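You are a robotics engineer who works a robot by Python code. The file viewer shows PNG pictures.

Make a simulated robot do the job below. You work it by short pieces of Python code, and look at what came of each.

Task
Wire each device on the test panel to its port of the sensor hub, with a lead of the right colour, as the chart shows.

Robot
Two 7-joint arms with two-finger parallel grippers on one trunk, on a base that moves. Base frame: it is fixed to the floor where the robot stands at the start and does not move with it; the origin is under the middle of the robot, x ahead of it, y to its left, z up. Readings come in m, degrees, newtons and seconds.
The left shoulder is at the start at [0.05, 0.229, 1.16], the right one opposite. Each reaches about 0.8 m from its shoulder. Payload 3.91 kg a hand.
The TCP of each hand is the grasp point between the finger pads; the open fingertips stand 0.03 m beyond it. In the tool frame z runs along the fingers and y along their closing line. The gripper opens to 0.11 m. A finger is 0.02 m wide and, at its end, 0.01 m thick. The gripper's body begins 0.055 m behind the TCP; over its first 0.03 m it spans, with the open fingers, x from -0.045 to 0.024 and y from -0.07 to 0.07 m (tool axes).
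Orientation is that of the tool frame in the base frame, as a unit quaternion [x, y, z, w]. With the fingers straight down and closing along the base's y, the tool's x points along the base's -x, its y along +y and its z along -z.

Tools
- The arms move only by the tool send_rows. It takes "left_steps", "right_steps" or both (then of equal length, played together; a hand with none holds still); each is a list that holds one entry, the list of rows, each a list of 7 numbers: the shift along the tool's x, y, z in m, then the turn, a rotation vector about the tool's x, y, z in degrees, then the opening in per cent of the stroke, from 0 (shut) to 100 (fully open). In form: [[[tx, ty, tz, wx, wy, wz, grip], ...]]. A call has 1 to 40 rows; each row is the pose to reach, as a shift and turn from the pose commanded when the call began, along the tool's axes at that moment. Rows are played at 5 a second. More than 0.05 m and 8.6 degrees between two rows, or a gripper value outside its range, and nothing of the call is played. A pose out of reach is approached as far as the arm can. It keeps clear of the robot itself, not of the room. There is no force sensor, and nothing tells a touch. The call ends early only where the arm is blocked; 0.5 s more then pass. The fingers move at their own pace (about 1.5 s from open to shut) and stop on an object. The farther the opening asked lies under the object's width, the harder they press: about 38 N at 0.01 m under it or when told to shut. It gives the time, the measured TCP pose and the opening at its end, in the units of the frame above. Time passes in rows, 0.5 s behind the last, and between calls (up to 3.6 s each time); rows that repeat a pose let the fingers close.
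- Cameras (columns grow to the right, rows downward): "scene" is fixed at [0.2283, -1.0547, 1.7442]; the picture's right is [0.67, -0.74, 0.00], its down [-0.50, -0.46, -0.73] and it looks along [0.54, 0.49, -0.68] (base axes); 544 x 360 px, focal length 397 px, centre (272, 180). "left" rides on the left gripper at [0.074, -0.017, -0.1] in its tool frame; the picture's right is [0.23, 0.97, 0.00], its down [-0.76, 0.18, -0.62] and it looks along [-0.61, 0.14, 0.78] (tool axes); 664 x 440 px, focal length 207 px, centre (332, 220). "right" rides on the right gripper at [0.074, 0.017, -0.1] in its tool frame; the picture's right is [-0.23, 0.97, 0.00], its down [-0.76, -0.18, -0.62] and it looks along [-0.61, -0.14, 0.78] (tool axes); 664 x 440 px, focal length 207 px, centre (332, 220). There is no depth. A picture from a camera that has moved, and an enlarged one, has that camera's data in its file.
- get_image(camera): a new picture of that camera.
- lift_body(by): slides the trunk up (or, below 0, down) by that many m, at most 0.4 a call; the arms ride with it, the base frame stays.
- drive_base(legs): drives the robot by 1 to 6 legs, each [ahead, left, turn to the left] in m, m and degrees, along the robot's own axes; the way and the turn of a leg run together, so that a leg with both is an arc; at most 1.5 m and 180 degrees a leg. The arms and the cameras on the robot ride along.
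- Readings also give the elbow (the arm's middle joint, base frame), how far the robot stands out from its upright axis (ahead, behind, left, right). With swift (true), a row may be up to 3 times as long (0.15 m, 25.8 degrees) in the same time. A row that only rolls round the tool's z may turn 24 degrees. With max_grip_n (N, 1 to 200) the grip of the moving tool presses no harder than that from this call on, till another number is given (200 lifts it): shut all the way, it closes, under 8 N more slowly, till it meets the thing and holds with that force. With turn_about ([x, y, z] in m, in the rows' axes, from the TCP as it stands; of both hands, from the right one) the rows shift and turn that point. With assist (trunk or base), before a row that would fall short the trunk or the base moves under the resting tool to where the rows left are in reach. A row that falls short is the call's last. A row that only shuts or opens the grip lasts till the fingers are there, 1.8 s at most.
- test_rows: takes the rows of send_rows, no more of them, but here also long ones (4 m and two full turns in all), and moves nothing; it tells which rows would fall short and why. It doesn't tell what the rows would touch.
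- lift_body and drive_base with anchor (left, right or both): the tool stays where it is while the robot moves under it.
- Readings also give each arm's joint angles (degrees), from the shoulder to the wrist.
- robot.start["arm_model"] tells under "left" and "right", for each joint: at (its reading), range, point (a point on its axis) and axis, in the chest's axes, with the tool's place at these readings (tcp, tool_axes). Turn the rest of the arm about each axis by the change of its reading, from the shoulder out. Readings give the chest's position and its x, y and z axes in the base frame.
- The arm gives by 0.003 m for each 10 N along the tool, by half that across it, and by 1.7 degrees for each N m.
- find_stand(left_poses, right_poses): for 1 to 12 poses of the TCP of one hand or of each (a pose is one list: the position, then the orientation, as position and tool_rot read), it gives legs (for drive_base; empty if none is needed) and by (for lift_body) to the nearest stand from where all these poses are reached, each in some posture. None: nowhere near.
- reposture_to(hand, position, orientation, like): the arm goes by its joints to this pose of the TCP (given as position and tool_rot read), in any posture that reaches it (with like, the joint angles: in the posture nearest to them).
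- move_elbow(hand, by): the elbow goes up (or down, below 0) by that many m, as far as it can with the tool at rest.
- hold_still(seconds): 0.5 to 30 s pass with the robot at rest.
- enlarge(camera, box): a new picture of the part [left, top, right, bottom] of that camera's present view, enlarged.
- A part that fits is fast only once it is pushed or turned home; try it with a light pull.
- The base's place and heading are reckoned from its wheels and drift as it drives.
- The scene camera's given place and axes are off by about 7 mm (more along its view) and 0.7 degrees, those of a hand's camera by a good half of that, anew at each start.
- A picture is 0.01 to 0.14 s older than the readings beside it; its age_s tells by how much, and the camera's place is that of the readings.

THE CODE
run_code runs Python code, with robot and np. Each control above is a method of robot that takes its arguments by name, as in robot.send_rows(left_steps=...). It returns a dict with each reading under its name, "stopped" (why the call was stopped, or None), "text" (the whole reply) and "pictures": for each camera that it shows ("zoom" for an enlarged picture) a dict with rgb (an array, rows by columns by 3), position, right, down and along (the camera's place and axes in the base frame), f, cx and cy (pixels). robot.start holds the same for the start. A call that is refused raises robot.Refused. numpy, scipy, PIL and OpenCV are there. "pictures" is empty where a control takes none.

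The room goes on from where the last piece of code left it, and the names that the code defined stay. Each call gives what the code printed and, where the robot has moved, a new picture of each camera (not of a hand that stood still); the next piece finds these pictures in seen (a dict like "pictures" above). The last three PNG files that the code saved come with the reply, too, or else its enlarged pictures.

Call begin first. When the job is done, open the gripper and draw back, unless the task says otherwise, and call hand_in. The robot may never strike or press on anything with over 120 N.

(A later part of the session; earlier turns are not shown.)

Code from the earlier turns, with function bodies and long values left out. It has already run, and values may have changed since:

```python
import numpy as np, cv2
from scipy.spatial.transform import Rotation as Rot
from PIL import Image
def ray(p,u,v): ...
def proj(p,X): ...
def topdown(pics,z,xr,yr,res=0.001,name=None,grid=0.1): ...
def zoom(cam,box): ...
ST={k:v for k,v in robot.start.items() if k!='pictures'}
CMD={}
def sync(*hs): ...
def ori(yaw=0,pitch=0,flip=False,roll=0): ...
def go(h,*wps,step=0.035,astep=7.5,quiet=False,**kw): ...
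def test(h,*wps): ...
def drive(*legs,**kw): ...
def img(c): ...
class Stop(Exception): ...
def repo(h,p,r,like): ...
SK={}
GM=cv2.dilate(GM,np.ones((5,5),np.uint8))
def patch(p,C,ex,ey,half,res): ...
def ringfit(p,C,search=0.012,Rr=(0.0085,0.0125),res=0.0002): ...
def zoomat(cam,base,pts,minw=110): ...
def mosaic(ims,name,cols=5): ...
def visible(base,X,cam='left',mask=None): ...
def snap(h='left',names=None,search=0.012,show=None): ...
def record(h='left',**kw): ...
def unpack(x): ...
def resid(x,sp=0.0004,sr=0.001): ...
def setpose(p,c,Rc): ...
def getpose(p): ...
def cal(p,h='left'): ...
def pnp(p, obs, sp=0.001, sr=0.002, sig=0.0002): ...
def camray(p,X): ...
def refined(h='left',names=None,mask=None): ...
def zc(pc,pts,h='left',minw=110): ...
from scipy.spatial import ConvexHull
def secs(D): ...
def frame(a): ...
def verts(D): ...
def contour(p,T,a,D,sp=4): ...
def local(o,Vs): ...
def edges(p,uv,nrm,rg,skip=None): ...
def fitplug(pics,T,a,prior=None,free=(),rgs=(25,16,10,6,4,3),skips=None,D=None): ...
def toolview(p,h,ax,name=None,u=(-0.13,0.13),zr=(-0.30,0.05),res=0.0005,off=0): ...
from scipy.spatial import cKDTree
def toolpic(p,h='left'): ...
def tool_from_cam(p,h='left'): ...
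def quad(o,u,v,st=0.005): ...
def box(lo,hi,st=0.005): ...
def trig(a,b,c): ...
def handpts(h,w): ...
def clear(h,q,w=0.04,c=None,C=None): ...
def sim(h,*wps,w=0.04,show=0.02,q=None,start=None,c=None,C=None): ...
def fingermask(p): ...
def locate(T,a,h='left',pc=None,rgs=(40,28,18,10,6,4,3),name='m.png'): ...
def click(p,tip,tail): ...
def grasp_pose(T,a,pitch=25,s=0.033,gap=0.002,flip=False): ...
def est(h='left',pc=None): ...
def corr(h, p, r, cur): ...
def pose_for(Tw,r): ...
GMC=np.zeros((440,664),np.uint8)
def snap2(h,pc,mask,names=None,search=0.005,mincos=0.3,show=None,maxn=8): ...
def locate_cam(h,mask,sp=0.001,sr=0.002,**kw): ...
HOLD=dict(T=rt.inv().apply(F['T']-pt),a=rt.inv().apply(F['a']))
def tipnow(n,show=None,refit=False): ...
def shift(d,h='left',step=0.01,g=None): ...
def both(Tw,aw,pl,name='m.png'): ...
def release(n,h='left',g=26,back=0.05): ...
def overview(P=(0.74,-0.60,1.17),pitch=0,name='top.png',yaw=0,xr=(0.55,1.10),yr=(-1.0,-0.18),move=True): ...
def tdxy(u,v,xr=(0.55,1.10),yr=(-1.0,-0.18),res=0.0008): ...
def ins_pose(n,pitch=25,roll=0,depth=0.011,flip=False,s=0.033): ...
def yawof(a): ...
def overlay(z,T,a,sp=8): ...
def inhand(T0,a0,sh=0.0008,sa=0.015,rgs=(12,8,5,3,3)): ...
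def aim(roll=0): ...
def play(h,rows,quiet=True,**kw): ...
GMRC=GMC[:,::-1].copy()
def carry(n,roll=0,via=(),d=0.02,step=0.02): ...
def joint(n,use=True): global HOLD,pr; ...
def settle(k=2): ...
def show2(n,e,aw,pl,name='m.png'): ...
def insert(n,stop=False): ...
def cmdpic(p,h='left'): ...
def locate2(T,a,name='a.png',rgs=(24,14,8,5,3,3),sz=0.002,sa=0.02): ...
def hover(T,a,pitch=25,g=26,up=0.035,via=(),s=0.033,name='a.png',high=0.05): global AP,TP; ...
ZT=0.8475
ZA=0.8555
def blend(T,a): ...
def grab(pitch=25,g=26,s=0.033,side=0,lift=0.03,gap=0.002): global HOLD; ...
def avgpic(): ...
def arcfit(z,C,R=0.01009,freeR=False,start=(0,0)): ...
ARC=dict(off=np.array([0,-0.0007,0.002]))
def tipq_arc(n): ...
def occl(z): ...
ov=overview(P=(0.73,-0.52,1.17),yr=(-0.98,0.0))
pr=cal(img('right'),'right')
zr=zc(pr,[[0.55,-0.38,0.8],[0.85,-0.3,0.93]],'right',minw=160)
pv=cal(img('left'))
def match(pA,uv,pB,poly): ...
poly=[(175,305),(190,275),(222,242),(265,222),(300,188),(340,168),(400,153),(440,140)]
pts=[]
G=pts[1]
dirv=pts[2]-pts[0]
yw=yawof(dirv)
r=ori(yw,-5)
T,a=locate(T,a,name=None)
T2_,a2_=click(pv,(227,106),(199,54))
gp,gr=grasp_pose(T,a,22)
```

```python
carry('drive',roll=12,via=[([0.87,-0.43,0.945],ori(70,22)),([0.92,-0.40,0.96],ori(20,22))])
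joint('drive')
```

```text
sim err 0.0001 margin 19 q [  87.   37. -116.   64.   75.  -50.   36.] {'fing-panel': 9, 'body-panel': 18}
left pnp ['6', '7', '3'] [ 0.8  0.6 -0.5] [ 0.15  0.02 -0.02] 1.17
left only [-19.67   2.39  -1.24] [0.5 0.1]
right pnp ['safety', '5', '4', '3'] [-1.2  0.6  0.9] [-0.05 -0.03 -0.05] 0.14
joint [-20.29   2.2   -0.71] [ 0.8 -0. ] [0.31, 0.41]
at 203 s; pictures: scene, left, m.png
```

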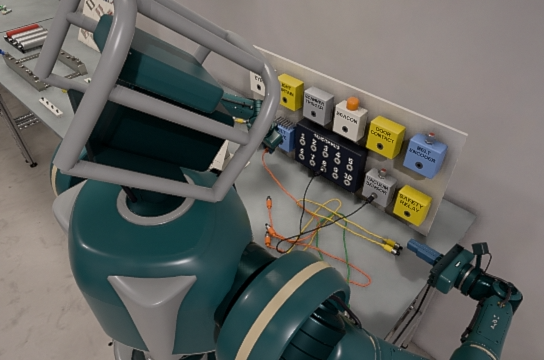

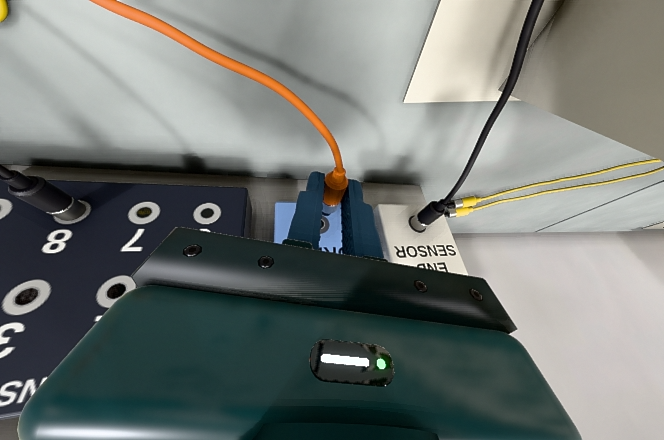

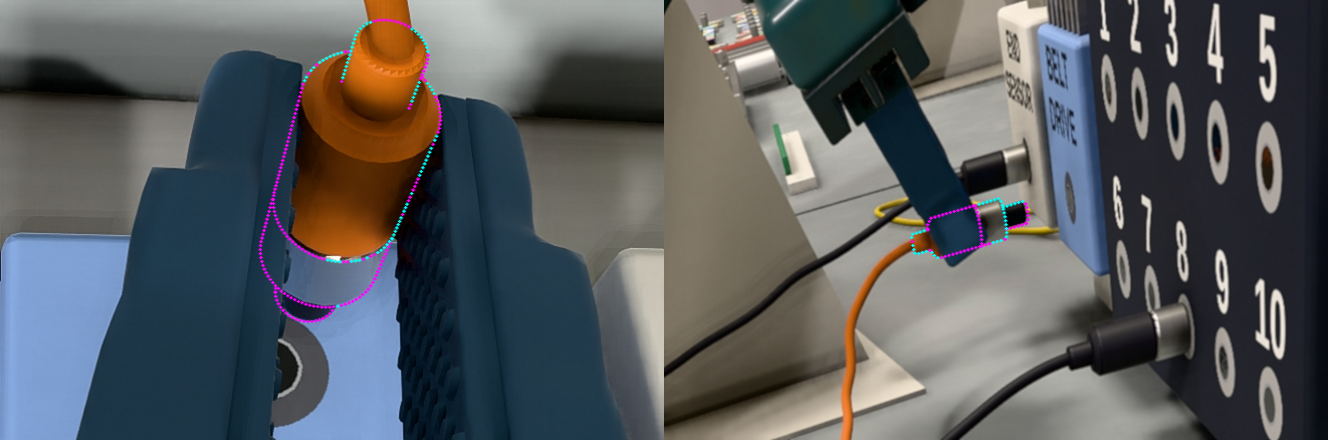

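```python
def fingergeo(z,w=0.0146):
    zt=toolpic(z);m=np.zeros(z['rgb'].shape[:2],np.uint8)
    c=np.array([[x,0.0006-y,zz] for x in(-.011,.011) for y in(w/2-0.0009,w/2+0.016) for zz in(-0.04,0.031)]);uv=proj(zt,c)
    cv2.fillConvexPoly(m,uv[ConvexHull(uv).vertices].astype(np.int32),1)
    return cv2.dilate(m,np.ones((5,5),np.uint8))
def fingerR(z,pt,rt,w=0.0146):
    m=np.zeros(z['rgb'].shape[:2],np.uint8)
    c=np.array([[x,-y,zz] for x in(-.0108,.0108) for y in(w/2,w/2+0.012) for zz in(-0.05,0.031)]);uv=proj(z,pt+rt.apply(c))
    cv2.fillConvexPoly(m,uv[ConvexHull(uv).vertices].astype(np.int32),1)
    return cv2.dilate(m,np.ones((7,7),np.uint8))
def camleft(n):
    pc=avgpic();res=snap2('left',pc,GMC,names=[k for k in SK if k!=n],maxn=5)
    obs=[(SK[k],camray(pc,d['X'])) for k,d in res.items()];p1=pc
    if obs: p1=setpose(pc,*pnp(pc,obs)[:2])
    z=zc(p1,[SK[n]]);o=arcfit(z,SK[n]+(0 if obs else ARC['off']),R=0.01015 if n.isdigit() else 0.01009);info=list(res)
    if o is not None and o[3]<0.06 and (len(obs)<3 or np.linalg.norm(o[0]-SK[n])<0.0012):
        obs.append((SK[n],camray(p1,o[0])));info.append('arc%.2f'%(np.linalg.norm(o[0]-SK[n])*1000))
    if not obs: print('no landmark');raise Stop()
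    c,Rc,x,rms=pnp(pc,obs,0.0012,0.002,0.0003);return setpose(pc,c,Rc),info,rms
def tipq(n):
    pl,info,rms=camleft(n);pt,rt=tool_from_cam(pl);Tw=pt+rt.apply(HOLD['T']);aw=rt.apply(HOLD['a'])
    print('  tip',((Tw-SK[n])*1000).round(2),np.degrees(aw[1:]).round(1),'lag',((pt-CMD['left'][0])*1000).round(1),','.join(info),round(rms,2))
    return Tw-SK[n],aw,pl,pt-CMD['left'][0]
def joint(n,use=True):
    global HOLD,pr
    settle();e,aw,pl,_=tipq(n);pt,rt=tool_from_cam(pl);Tw=SK[n]+e
    pr=locate_cam('right',GMRC,0.0015,0.002,search=0.008,mincos=0.22,maxn=8)
    zl=zc(pl,[Tw-0.02*aw]);zr=zc(pr,[Tw-0.015*aw],'right')
    pri=lambda T,a:[(rt.inv().apply(T-pt)[1]-0.0006)/5e-5,(rt.inv().apply(a)[1]-0.001)/0.0015]
    F=fitplug([zl,zr],Tw,aw,prior=pri,rgs=(12,8,5,3,3),skips=[fingergeo(zl),fingerR(zr,pt,rt)])
    print('joint',((F['T']-SK[n])*1000).round(2),np.degrees(F['a'][1:]).round(1),F['q']);mosaic(F['vis'],'j.png')
    d=np.linalg.norm(F['T']-Tw)
    if use and d<0.002: HOLD=dict(T=rt.inv().apply(F['T']-pt),a=rt.inv().apply(F['a']))
    return d<0.002
def inhand(T0,a0,sh=0.0008,sa=0.015,rgs=(16,10,6,3,3)):
    z=toolpic(zoom('left',[277,158,387,231]));up=np.cross(a0,[0,1.,0]);up/=np.linalg.norm(up)
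    pri=lambda T,a:[(T[1]-0.0006)/5e-5,(a[1]-0.001)/0.0015,((T-T0)@up)/(sh/3),(a@up)/(sa/3)]
    Ti=T0.copy();Ti[1]=0.0006;ai=a0.copy();ai[1]=0.001
    F=fitplug([z],Ti,ai,prior=pri,rgs=rgs,skips=[fingergeo(z)])
    print('inhand',(F['T']*1000).round(2),'shift along/up mm %.2f %.2f'%((F['T']-T0)@a0*1000,(F['T']-T0)@up*1000),'pitch %.1f'%np.degrees(np.arctan2(F['a'][2],-F['a'][0])),F['q'])
    return F
joint('drive')
```

```text
tip [-20.71   2.35  -0.58] [ 0.8 -0. ] lag [ 0.1  2.  -1. ] 6,7,3,arc0.04 0.17
right pnp ['safety', '10', '5', '4', '3'] [-1.2  0.6  0.8] [-0.05 -0.03 -0.05] 0.14
joint [-20.46   2.47  -0.88] [ 0.8 -0.1] [0.41, 0.33]
at 204 s; pictures: scene, j.png
```

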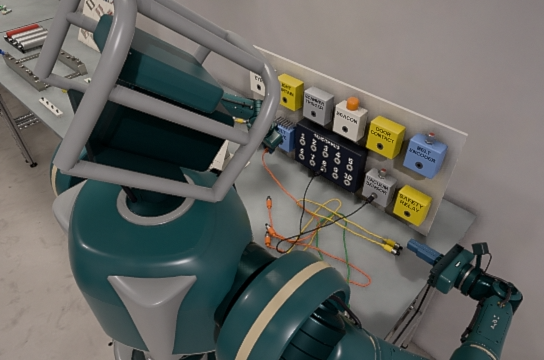

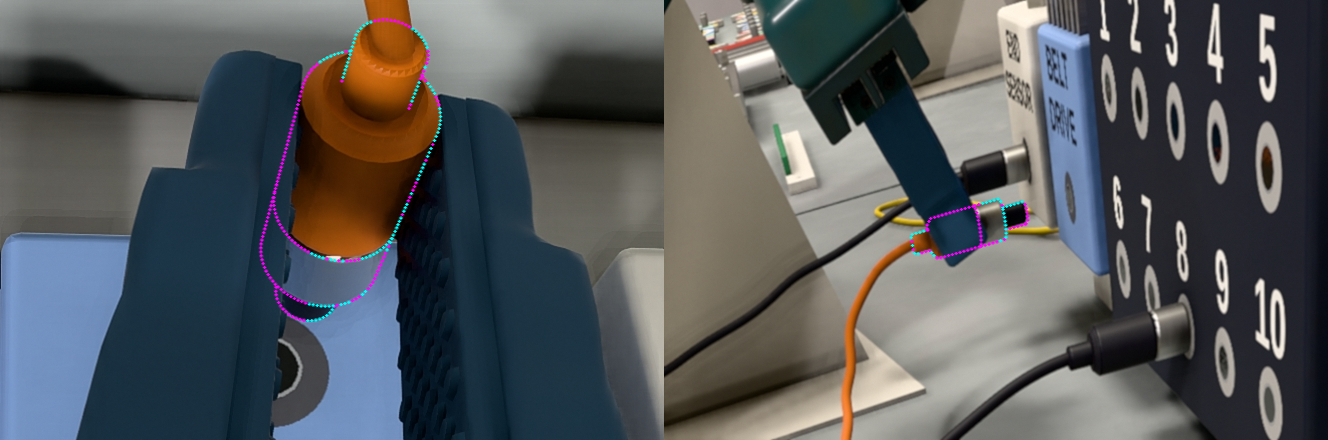

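```python
insert('drive');release('drive')
go('left',([0.88,-0.48,1.08],ori(0,15),100),quiet=True)
ov=overview(P=(0.73,-0.56,1.17))
```

```text
tip [-20.46   2.47  -0.88] [ 0.8 -0.1] lag [ 0.1  2.  -1. ] 6,7,3,arc0.04 0.16
  tip [-3.83 -0.41  0.96] [-0.2 -0.1] lag [0.3 1.7 0. ] 2,6,7,arc0.20 0.43
  tip [-4.26  0.41 -0.23] [-0.2 -0.1] lag [-0.2  2.2 -0.2] 2,6,7,arc0.05 0.1
  tip [-3.6  -0.33  0.73] [-0.2 -0.1] lag [0.5 1.9 0.6] 2,6,7,arc0.09 0.31
  tip [ 3.04 -0.08 -0.1 ] [-0.1 -0.2] lag [-1.4  1.7  0.5] 2,6,7,arc0.14 0.3
  tip [11.03 -0.03 -0.17] [-0.1 -0.7] lag [-6.7  1.8  0.8] 2,6,7,arc0.13 0.29
  tip [10.98 -0.04 -0.05] [-0.2  0.1] lag [2.3 1.9 0.4] 2,6,7,arc0.09 0.31
drive seated, depth 11.03, under pull 10.98
at 224 s; pictures: scene, left, m.png, top.png
```

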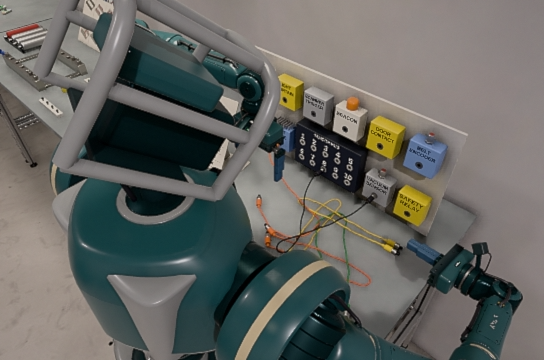

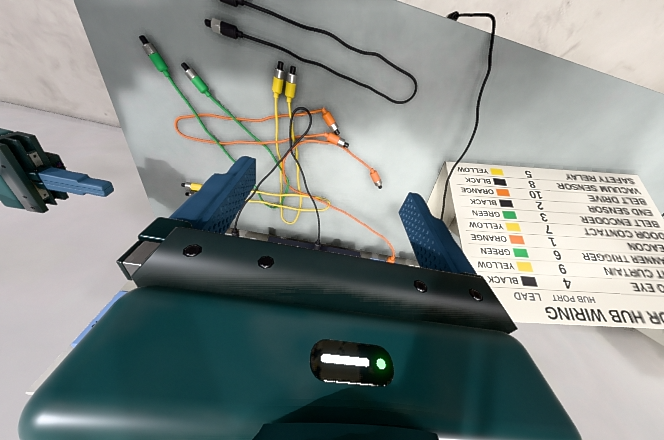

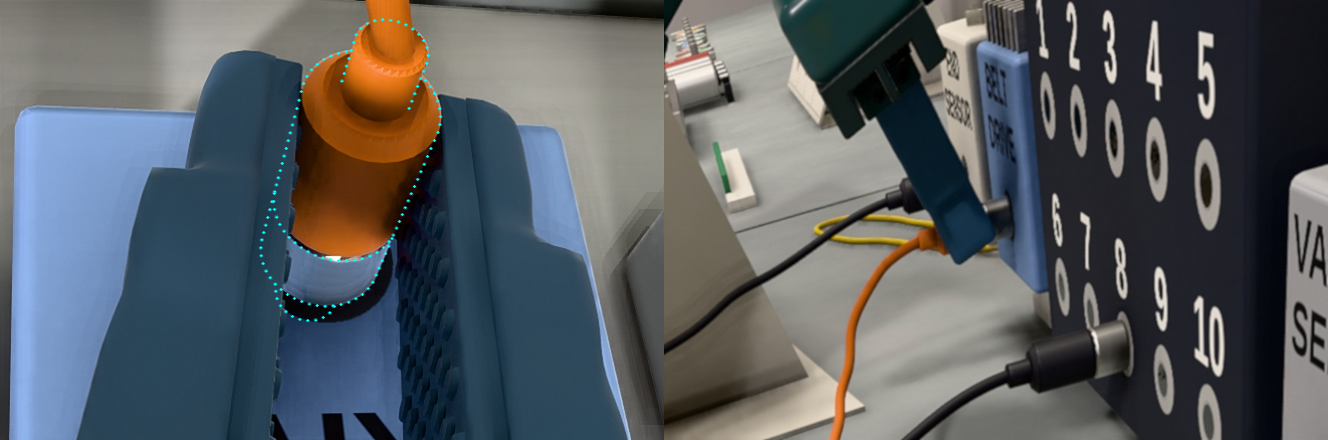

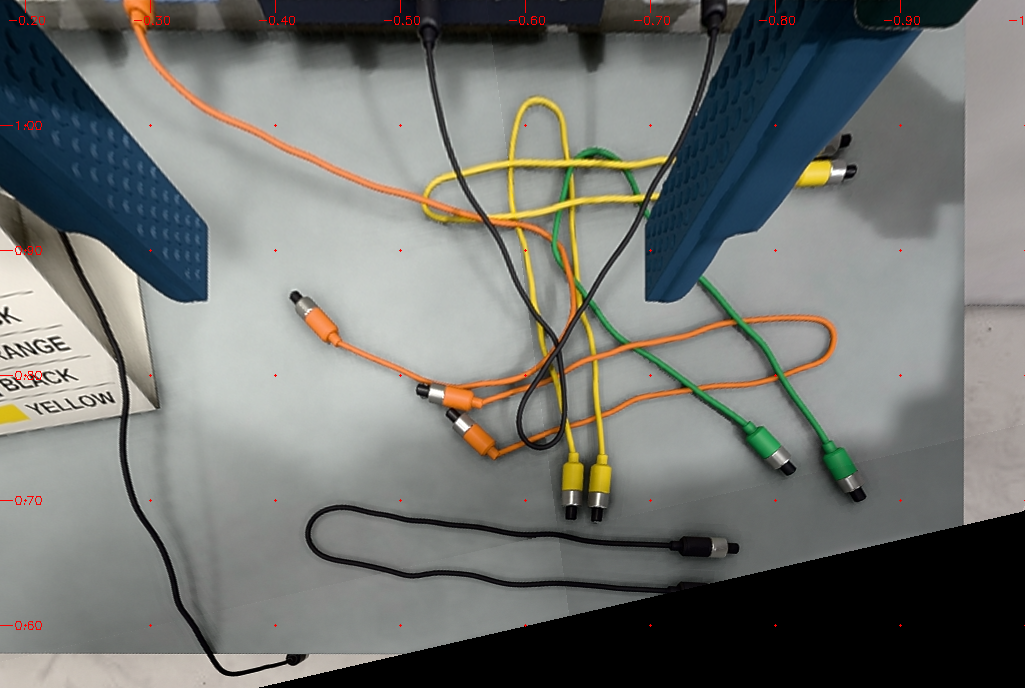

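```python
def tdplug(tip,tail,**kw):
    T=np.r_[tdxy(*tip,**kw),ZT+0.004];B=np.r_[tdxy(*tail,**kw),ZT+0.004];return click(ov,proj(ov,T),proj(ov,B))
T,a=tdplug((293,293),(336,343));T,a=locate(T,a,name=None)
hover(T,a,pitch=25,g=28);grab(g=28)
carry('10',via=[([0.88,-0.45,0.99],ori(20,25)),([0.92,-0.60,1.0],aim())])
joint('10')
```

```text
len 0.0523
plug [ 0.8627 -0.4159  0.8555] yaw 42.9 dip 0.1 [0.88]
sim err 0.0000 margin 20 q [  83.   39. -126.  101.   48.  -65.  126.] {'fing-table': 2}
plug [ 0.8621 -0.4166  0.8559] yaw 43.2 dip 0.9 zG-ZA -0.0 [0.8]
dz -0.0 meas-cmd mm [ 0.5  0.9 -0.1]
width 0.0147
inhand [-29.64   0.65  42.21] shift along/up mm -0.26 -0.07 pitch 24.7 [0.43]
sim err 0.0001 margin 26 q [  84.   11. -114.   61.   73.  -51.   63.] {'fing-panel': 12, 'body-panel': 17}
  tip [-19.88   1.31  -0.15] [0.1 0.2] lag [0.3 1.5 0. ] 7,6,safety,arc0.05 0.23
right pnp ['safety', '5', '4', '3'] [-1.2  0.6  0.9] [-0.05 -0.03 -0.05] 0.14
joint [-20.93   1.25   0.51] [ 0.3 -0.2] [0.46, 0.32]
at 234 s; pictures: scene, left, a.png, b.png, j.png
```

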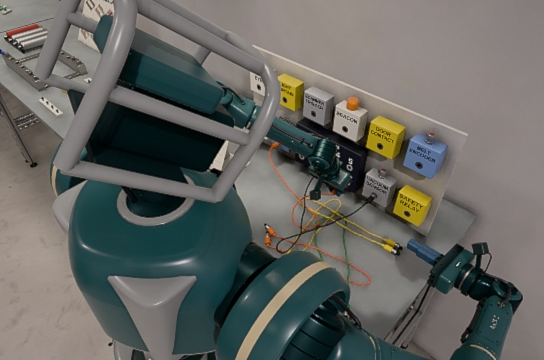

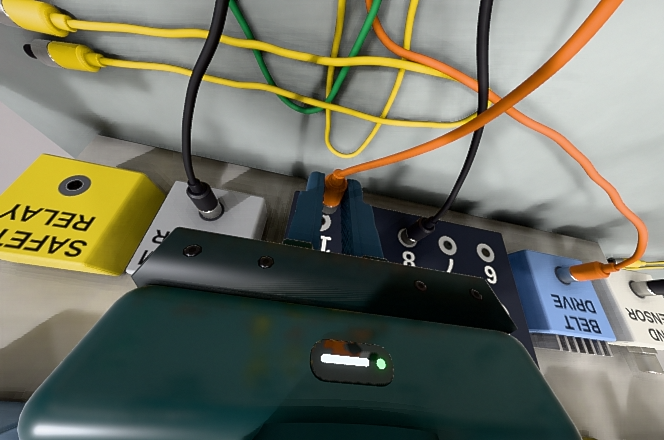

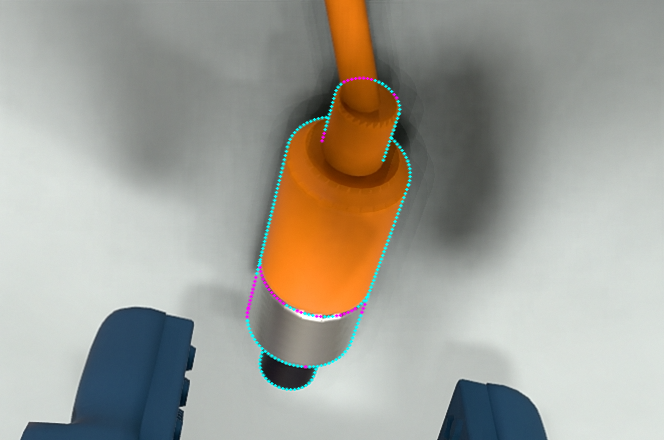

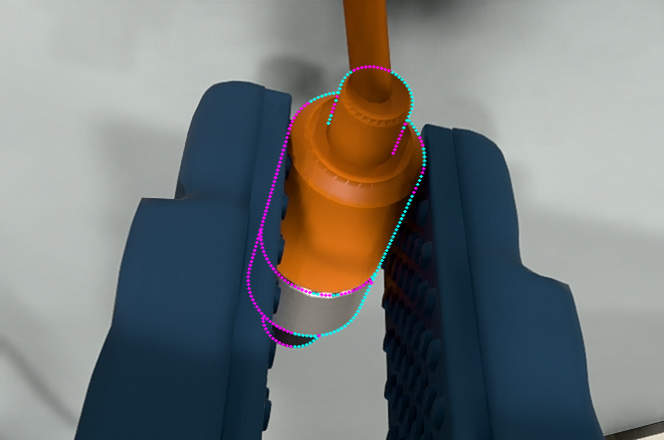

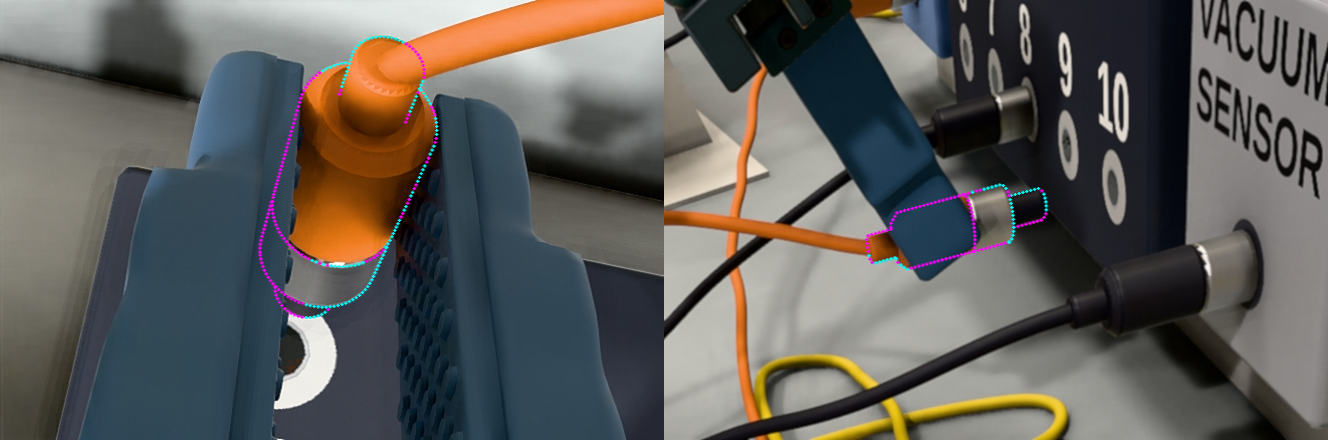

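```python
insert('10');release('10')
go('left',([0.88,-0.62,1.08],ori(0,15),100),quiet=True)
ov=overview(P=(0.73,-0.66,1.17))
```

```text
tip [-20.93   1.25   0.51] [ 0.3 -0.2] lag [0.3 1.5 0. ] 7,6,safety,arc0.05 0.24
  tip [-3.93 -0.57 -0.06] [-0.2 -0.2] lag [0.4 1.1 0.1] 7,6,safety,1,arc0.04 0.26
  tip [-3.87  0.96 -0.07] [-0.2 -0.2] lag [0.5 2.  0.1] 7,6,1,safety,arc0.02 0.18
  tip [-3.9  -0.47 -0.11] [-0.2 -0.2] lag [ 0.5  1.6 -0. ] 7,6,safety,1,arc0.04 0.23
  tip [ 3.16 -0.15  0.06] [-0.3 -0.4] lag [-1.3  1.5  0.2] 7,6,safety,1,arc0.05 0.22
  tip [10.9  -0.17 -0.04] [-0.2 -1. ] lag [-6.8  1.3  0.5] 7,6,safety,1,arc0.06 0.29
  tip [10.88 -0.19  0.06] [-0.3 -0.1] lag [ 2.3  1.4 -0.1] 7,6,safety,1,arc0.06 0.24
10 seated, depth 10.90, under pull 10.88
at 250 s; pictures: scene, left, m.png, top.png
```

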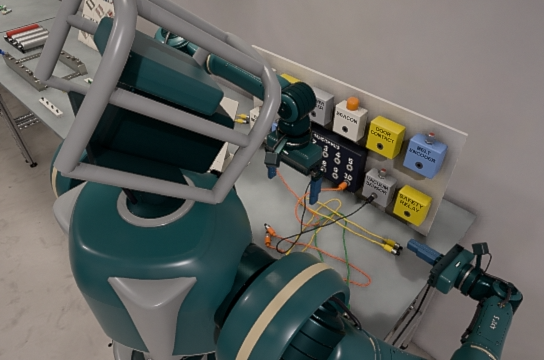

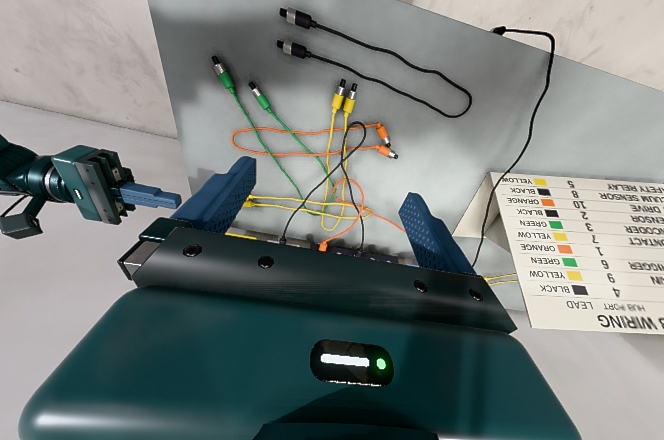

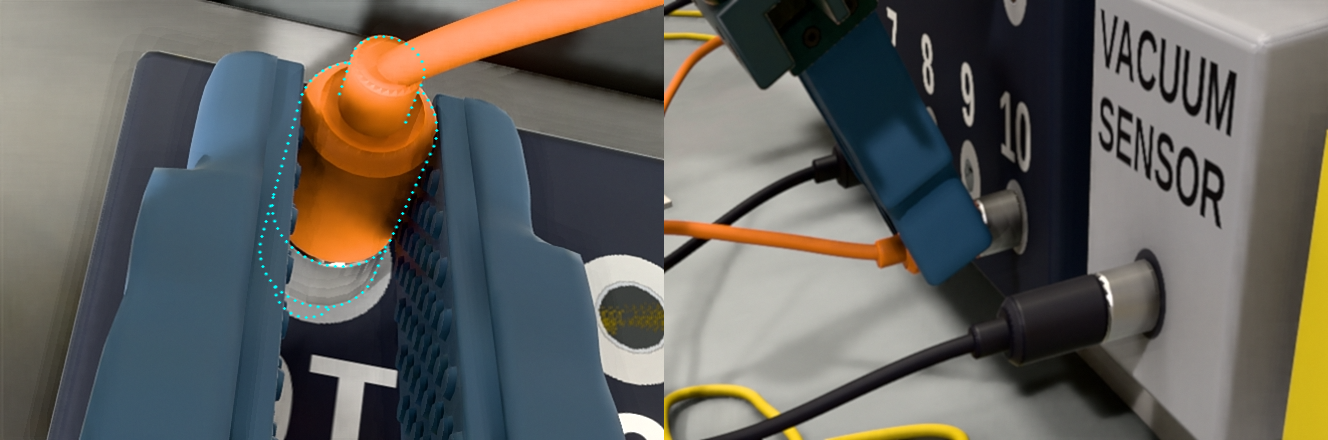

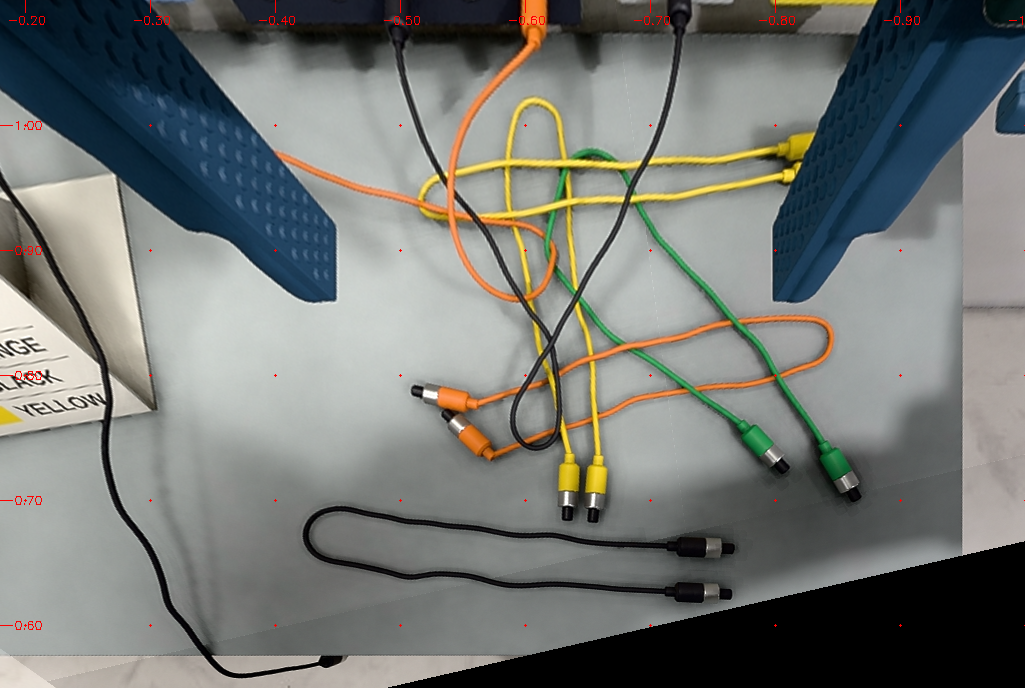

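```python
go('left',([0.84,-0.68,1.08],ori(0,0),100),quiet=True)
b=cal(img('left'))
ps=[b]+[zc(b,[[x-0.05,y-0.09,ZT],[x+0.05,y+0.09,ZT]]) for x in (0.97,0.87,0.77) for y in (-0.58,-0.76)]
o=topdown(ps,ZT+0.004,(0.68,1.04),(-0.90,-0.48),0.0004,'top.png')
```

```text
at 251 s; pictures: scene, left, top.png
```

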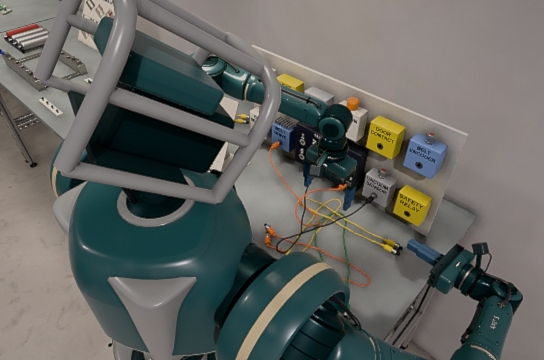

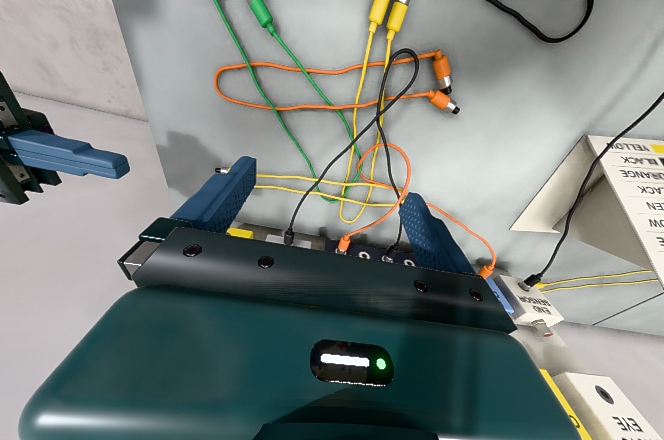

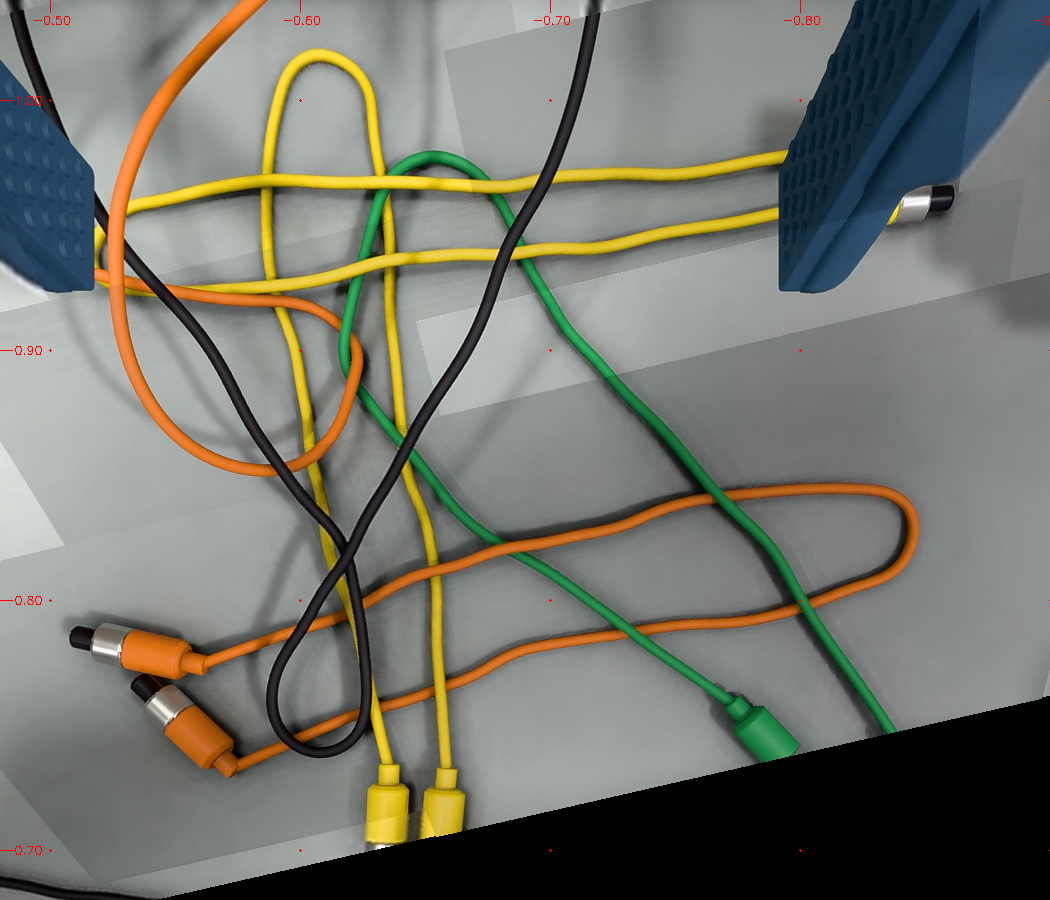

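```python
WT=[Rot.identity(),np.zeros(3)];RAW=dict(ST)
def applyW():
    Rw,t=WT
    for k,v in RAW.items(): ST[k]=v
    for h in('left','right'):
        ST[h+'_position']=(Rw.apply(RAW[h+'_position'])+t).round(4);ST[h+'_elbow']=(Rw.apply(RAW[h+'_elbow'])+t).round(3);ST[h+'_tool_rot']=(Rw*Rot.from_quat(RAW[h+'_tool_rot'])).as_quat()
    ST['chest position']=Rw.apply(RAW['chest position'])+t;ST['chest axes']=Rw.apply(RAW['chest axes'])
def upd(r):
    for k,v in r.items():
        if k!='pictures': RAW[k]=v
    applyW();return r
def wpic(p,cam):
    if cam=='scene': return p
    c,Rc=getpose(p);return setpose(p,WT[0].apply(c)+WT[1],WT[0].as_matrix()@Rc)
def img(c): return wpic(robot.get_image(camera=c)['pictures'][c],c)
def zoom(cam,box): return wpic(robot.enlarge(camera=cam,box=[int(round(b)) for b in box])['pictures']['zoom'],cam)
def repo(h,p,r,like):
    Rw,t=WT;p=Rw.inv().apply(np.array(p)-t);r=Rw.inv()*r
    rr=upd(robot.reposture_to(hand=h,position=[float(x) for x in p],orientation=[float(x) for x in r.as_quat()],like=[float(x) for x in like]))
    sync(h);print(rr['stopped'],ST[h+'_position'],ST[h+'_joint angles'],ST['t'])
def reloc(poses,first=0.02):
    A=[];B=[];yaws=[]
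    for i,ps in enumerate(poses):
        if ps is not None: go('left',ps+(100,),quiet=True);settle()
        pc=cal(img('left'));res=snap2('left',pc,GM,search=first,maxn=8)
        if len(res)<3: print('few rings',list(res));continue
        c,Rc,x,rms=pnp(pc,[(SK[n],camray(pc,d['X'])) for n,d in res.items()],0.02,np.array([0.004,0.004,0.004])*4)
        dR=Rot.from_matrix(Rc@getpose(pc)[1].T);print(list(res),(x[:3]*1000).round(1),np.degrees(dR.as_rotvec()).round(2),round(rms,2))
        if rms<0.8: A.append(pc['position']);B.append(c);yaws.append(dR.as_rotvec()[2])
    dR=Rot.from_rotvec([0,0,np.mean(yaws)]);dt=np.mean(B,0)-dR.apply(np.mean(A,0));dt[2]=0
    WT[0]=dR*WT[0];WT[1]=dR.apply(WT[1])+dt;applyW()
    for h in CMD: CMD[h]=(dR.apply(CMD[h][0])+dt,dR*CMD[h][1])
    print('yaw fix %.2f'%np.degrees(np.mean(yaws)),'shift',((np.mean(B,0)-np.mean(A,0))*1000).round(1))
go('left',([0.78,-0.58,1.14],ori(10,20)),quiet=True)
go('right',([0.82,-1.0,1.10],ori(85,70,True)),quiet=True)
drive([0,0,-15]);print(ST['text'])
```

```text
base [0.3747, -0.6983, -15.3] None
t: 255.2
left_position: [0.7942, -0.6911, 1.1392]
left_tool_rot: [0.046, 0.984, -0.005, 0.173]
left_width: 0.1096
left_joint angles: [113.1, 36.2, -107.4, 125.5, 83.3, -79.5, 98.8]
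left_elbow: [0.7621, -0.3926, 1.382]
right_position: [0.7234, -1.1064, 1.1004]
right_tool_rot: [0.671, 0.469, 0.47, -0.329]
right_width: 0.0
right_joint angles: [30.6, 68.6, -34.7, 87.9, -38.1, 74.7, -87.4]
right_elbow: [0.3639, -1.2256, 1.1854]
trunk travel left (down, up): [-0.504, -0.001]
robot x, y, heading: [0.3747, -0.6983, -15.3]
stands out: [0.493, 0.295, 0.461, 0.576]
chest position: [0.3751, -0.701, 1.2854]
chest axes: [[0.9655, -0.2606, 0.0002], [0.2606, 0.9655, 0.0009], [-0.0004, -0.0008, 1.0]]
at 255 s; pictures: scene, right, left
```

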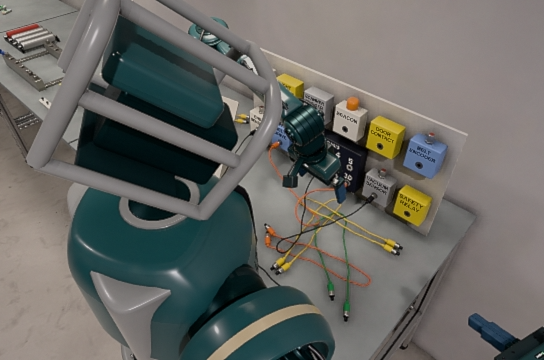

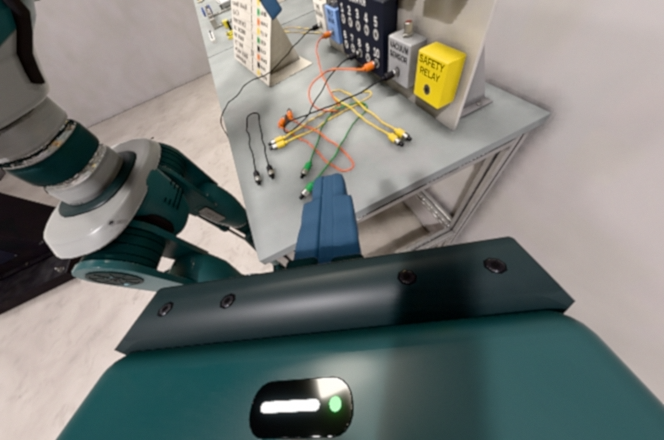

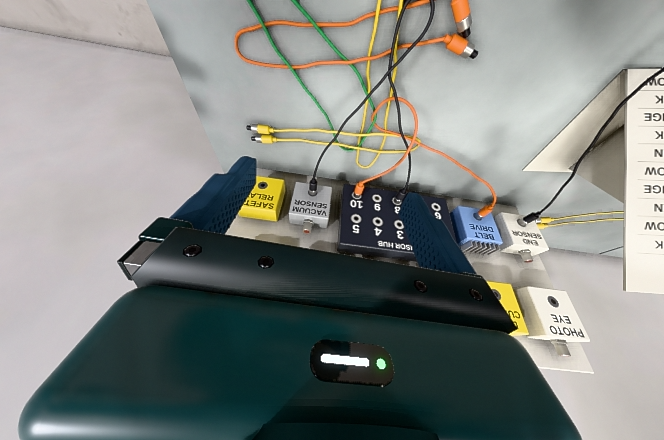

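```python
RP=[([0.88,-0.52,1.16],ori(10,35)),([0.87,-0.60,1.08],ori(0,35)),([0.89,-0.70,1.12],ori(-5,30))]
reloc(RP)
pl=cmdpic(img('left'));z=zc(pl,[[0.96,-0.83,ZA]]);Image.fromarray(z['rgb']).save('a.png')
```

```text
['scan', '1', 'door', '5', '4', '3', '2', '9'] [ 1.1  1.9 -0.4] [-0.01  0.11  0.28] 0.31
['5', '4', '3', '2', '9', '7', '6', 'safety'] [ 0.   2.7 -0.6] [0.04 0.07 0.3 ] 0.15
['5', '3', '9', '2', '7', 'safety', '1', 'light'] [ 2.3  3.7 -0.3] [-0.02  0.15  0.36] 0.2
yaw fix 0.31 shift [ 1.1  2.7 -0.5]
at 262 s; pictures: scene, left, a.png
```

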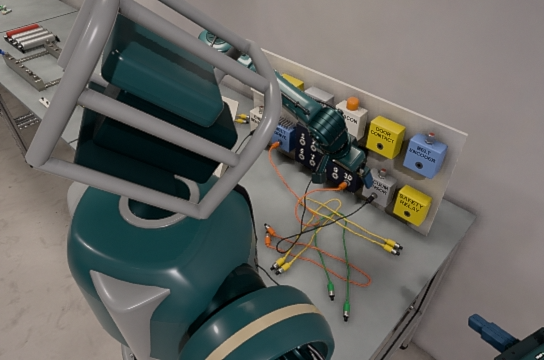

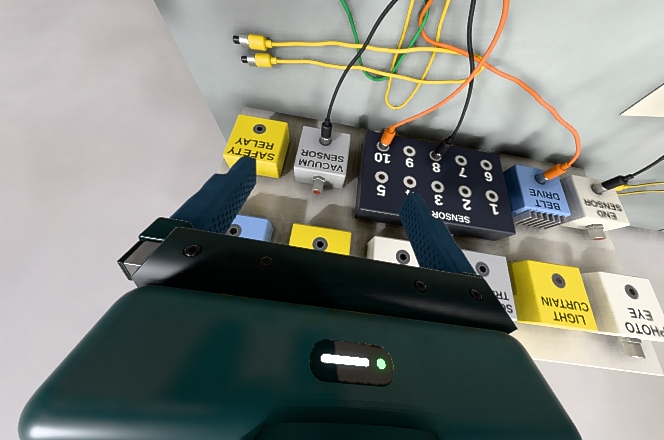

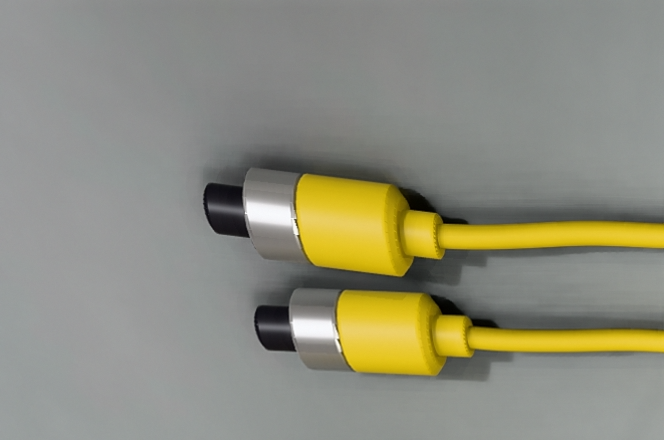

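```python
Tn,an=click(z,(207,208),(440,235));Tn,an=locate(Tn,an,pc=pl,name=None)
Tf,af=click(z,(258,328),(470,337));Tf,af=locate(Tf,af,pc=pl,name=None)
print((Tf-0.033*af)-(Tn-0.033*an))
gp,gr=grasp_pose(Tn,an,22)
sim('left',([0.88,-0.75,1.08],ori(-60,22)),(gp+[0,0,0.085],gr),(gp,gr),w=0.026,show=0.03)
print(test('left',([0.88,-0.75,1.08],ori(-60,22)),(gp+[0,0,0.085],gr),(gp,gr)))
```

```text
len 0.0536
plug [ 0.9623 -0.8576  0.8554] yaw -85.7 dip -0.4 [0.84]
len 0.0536
plug [ 0.9867 -0.8533  0.8554] yaw -81.4 dip -0.3 [0.87]
[ 0.022   0.004  -0.0001]
sim err 0.0002 margin 31 q [  71.    9. -103.   44.  104.  -48.  -42.] {'fing-table': 2, 'body-panel': 20, 'cam-plugvac': 29}
every row is in reach
at 262 s; pictures: scene, 688_zoom.png, 689_zoom.png
```

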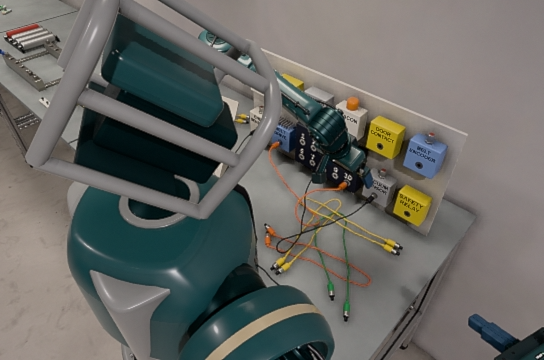

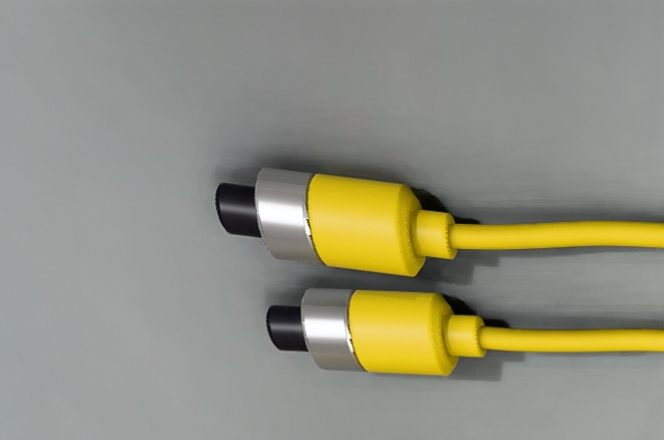

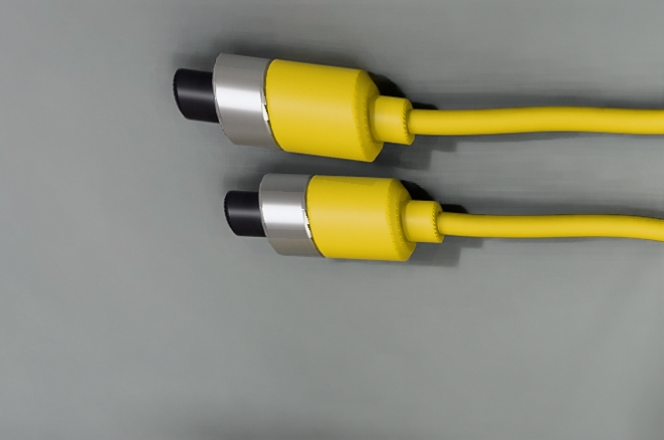

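```python
hover(Tn,an,pitch=20,g=20,via=[([0.88,-0.75,1.08],ori(-60,20),20)])
grab(pitch=20,g=20,side=-0.0046)
```

```text
sim err 0.0002 margin 30 q [  72.    7. -104.   43.  103.  -50.  -41.] {'fing-table': 2, 'body-panel': 20}
plug [ 0.9627 -0.8588  0.8562] yaw -85.8 dip -0.3 zG-ZA 0.9 [0.84]
dz 0.4 meas-cmd mm [0.5 0.4 0.4]
width 0.0146
inhand [-31.89   0.63  39.52] shift along/up mm 1.05 -0.32 pitch 20.1 [0.48]
at 269 s; pictures: scene, left, a.png, b.png
```

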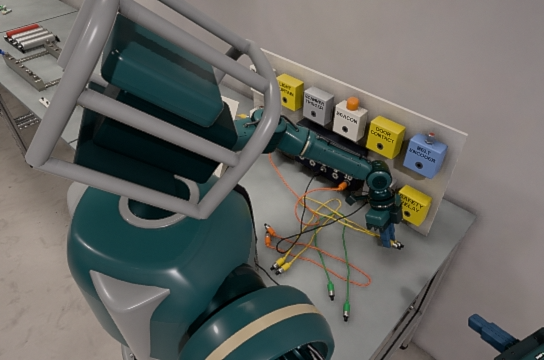

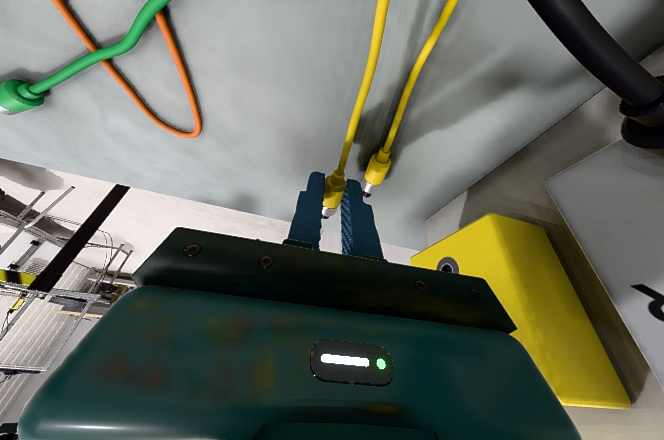

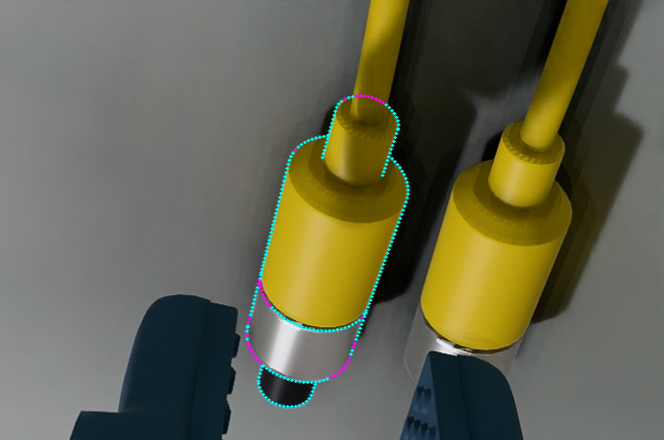

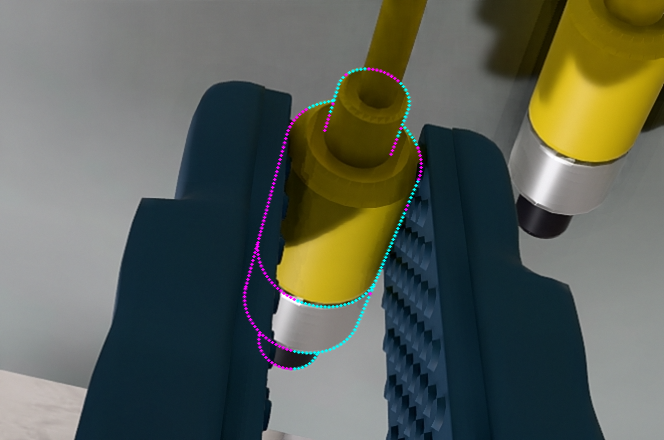

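```python
w=[([0.91,-0.88,0.96],ori(-85,20)),([0.84,-0.92,1.08],ori(-85,25)),([0.82,-0.91,1.20],ori(-70,25))]
sim('left',*w,w=0.016);print(test('left',*w))
go('left',*w,step=0.02)
pr=cal(img('right'),'right');Image.fromarray(zc(pr,[[0.7,-0.8,0.85],[1.03,-0.8,0.85],[0.95,-0.5,0.95]],'right')['rgb']).save('a.png')
Image.fromarray(zoom('scene',[260,140,440,290])['rgb']).save('b.png')
```

```text
sim err 0.0000 margin 29 q [110.   9. -99.  87. 100. -62.  23.] {}
every row is in reach
left at [ 0.8184 -0.9103  1.1992] err mm [-1.6 -0.3 -0.8] ang 0.21 w 0.0146 q [109.7, 9.4, -98.4, 86.8, 100.6, -62.9, 22.5] t 273.1
at 274 s; pictures: scene, left, a.png, b.png
```

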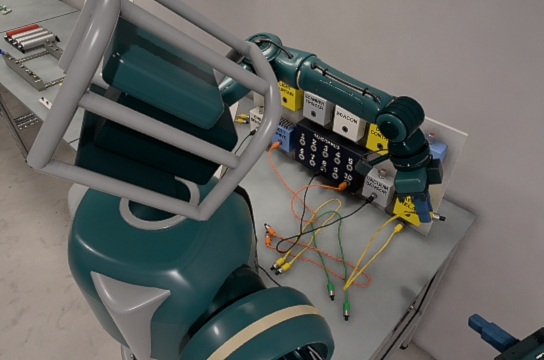

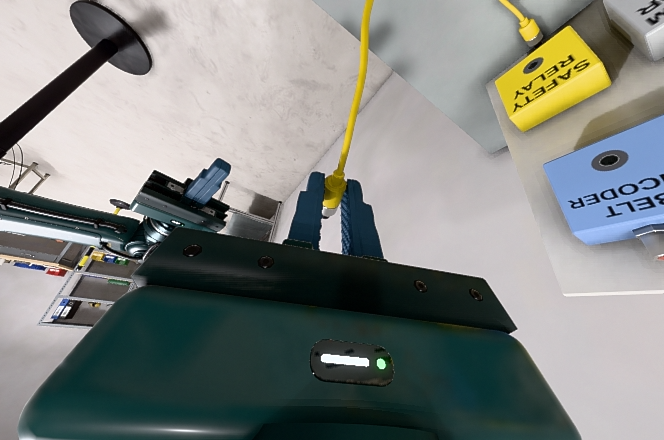

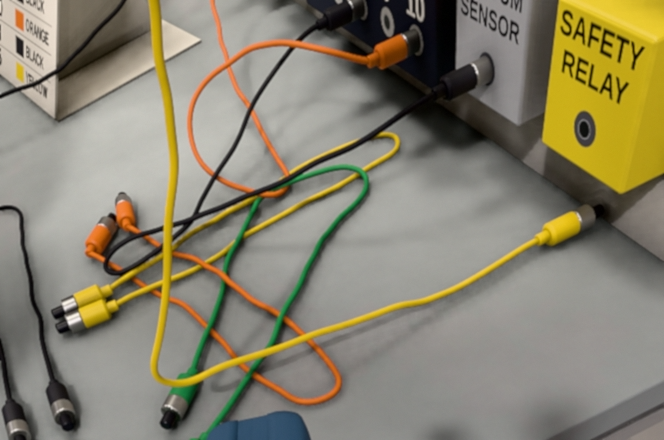

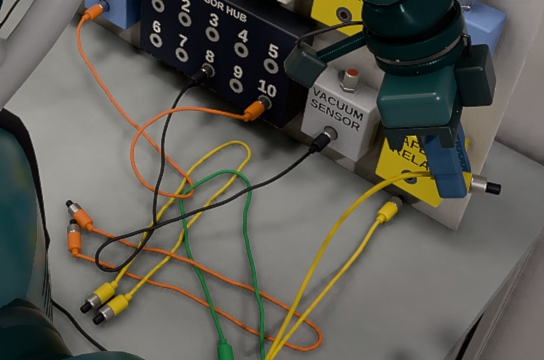

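```python
w=[([0.78,-0.88,1.30],ori(-45,25)),([0.80,-0.85,1.41],ori(-10,30))]
sim('left',*w,w=0.016);print(test('left',*w))
go('left',*w,step=0.02)
robot.hold_still(seconds=1)
pr=cal(img('right'),'right');Image.fromarray(zc(pr,[[0.7,-0.8,0.85],[1.03,-0.8,0.85],[0.95,-0.5,0.95]],'right')['rgb']).save('a.png')
```

```text
sim err 0.0000 margin 24 q [140.   4. -98.  77. 110. -91.  76.] {}
every row is in reach
left at [ 0.7992 -0.8505  1.4091] err mm [-0.8 -0.5 -0.9] ang 0.21 w 0.0146 q [139.5, 4.4, -97.7, 77.6, 109.5, -90.6, 75.7] t 276.9
at 278 s; pictures: scene, left, a.png
```

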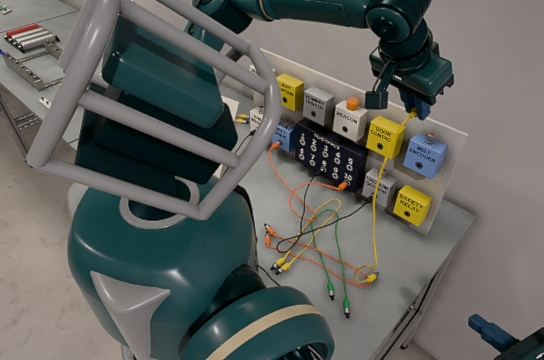

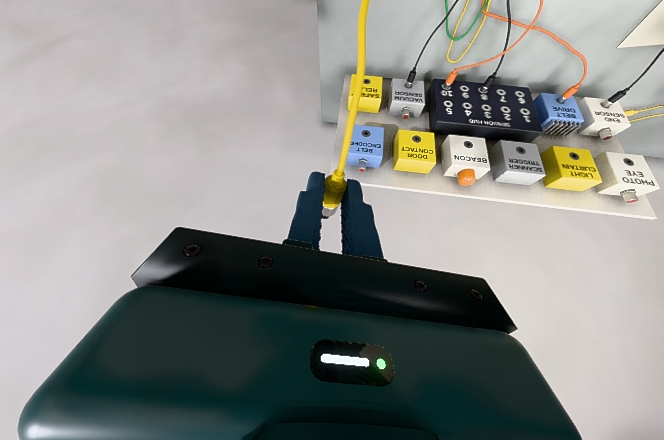

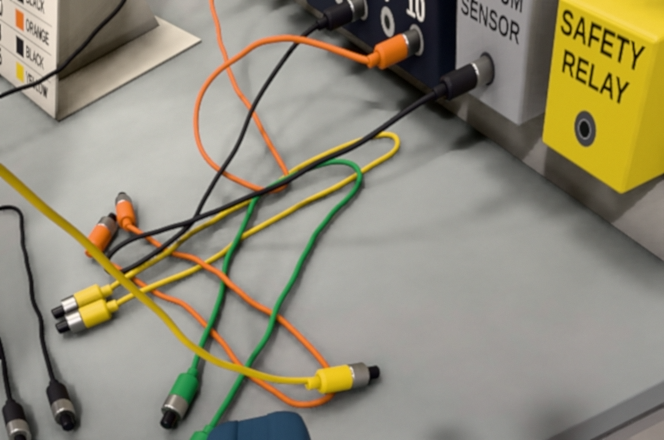

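```python
def carry(n,roll=0,via=(),d=0.018,step=0.02,drop=0.045):
    r=aim(roll);tp,tr=pose_for(SK[n]-[d,0,0],r)
    w=list(via)+[(tp+[-0.006,0,drop],tr),(tp,tr,None,0.012)]
    q,e,ws=sim('left',*w,(tp+[d+0.011,0,0],tr),w=0.016)
    bad={k:v for k,v in ws.items() if v<0.004}
    if e>0.002 or bad: print('not going',bad);raise Stop()
    go('left',*w,step=step,astep=6,quiet=True)
carry('7',via=[([0.82,-0.72,1.27],aim()),([0.89,-0.54,1.10],aim())])
RV=([0.86,-0.94,1.02],ori(80,82,True));print(test('right',RV))
go('right',RV)
joint('7')
```

```text
sim err 0.0002 margin 15 q [  97.   49. -131.   83.   79.  -42.   58.] {'body-panel': 10, 'fing-panel': 13, 'fing-plug8': 17}
every row is in reach
right at [ 0.8585 -0.9405  1.0182] err mm [-1.5 -0.5 -1.8] ang 0.28 w 0.0 q [44.1, 28.7, -45.2, 58.1, -48.7, 77.5, -95.6] t 291.1
  tip [-18.84   0.64   0.84] [ 0.1 -0. ] lag [-0.4  0.4  0.9] 9,5,arc0.07 0.17
right pnp ['safety', '5', '4', '3', '2'] [-1.5  0.7  0.6] [-0.07  0.   -0.03] 0.2
joint [-19.76   0.51   1.33] [ 0.1 -0.6] [0.41, 0.39]
at 292 s; pictures: scene, right, left, j.png
```

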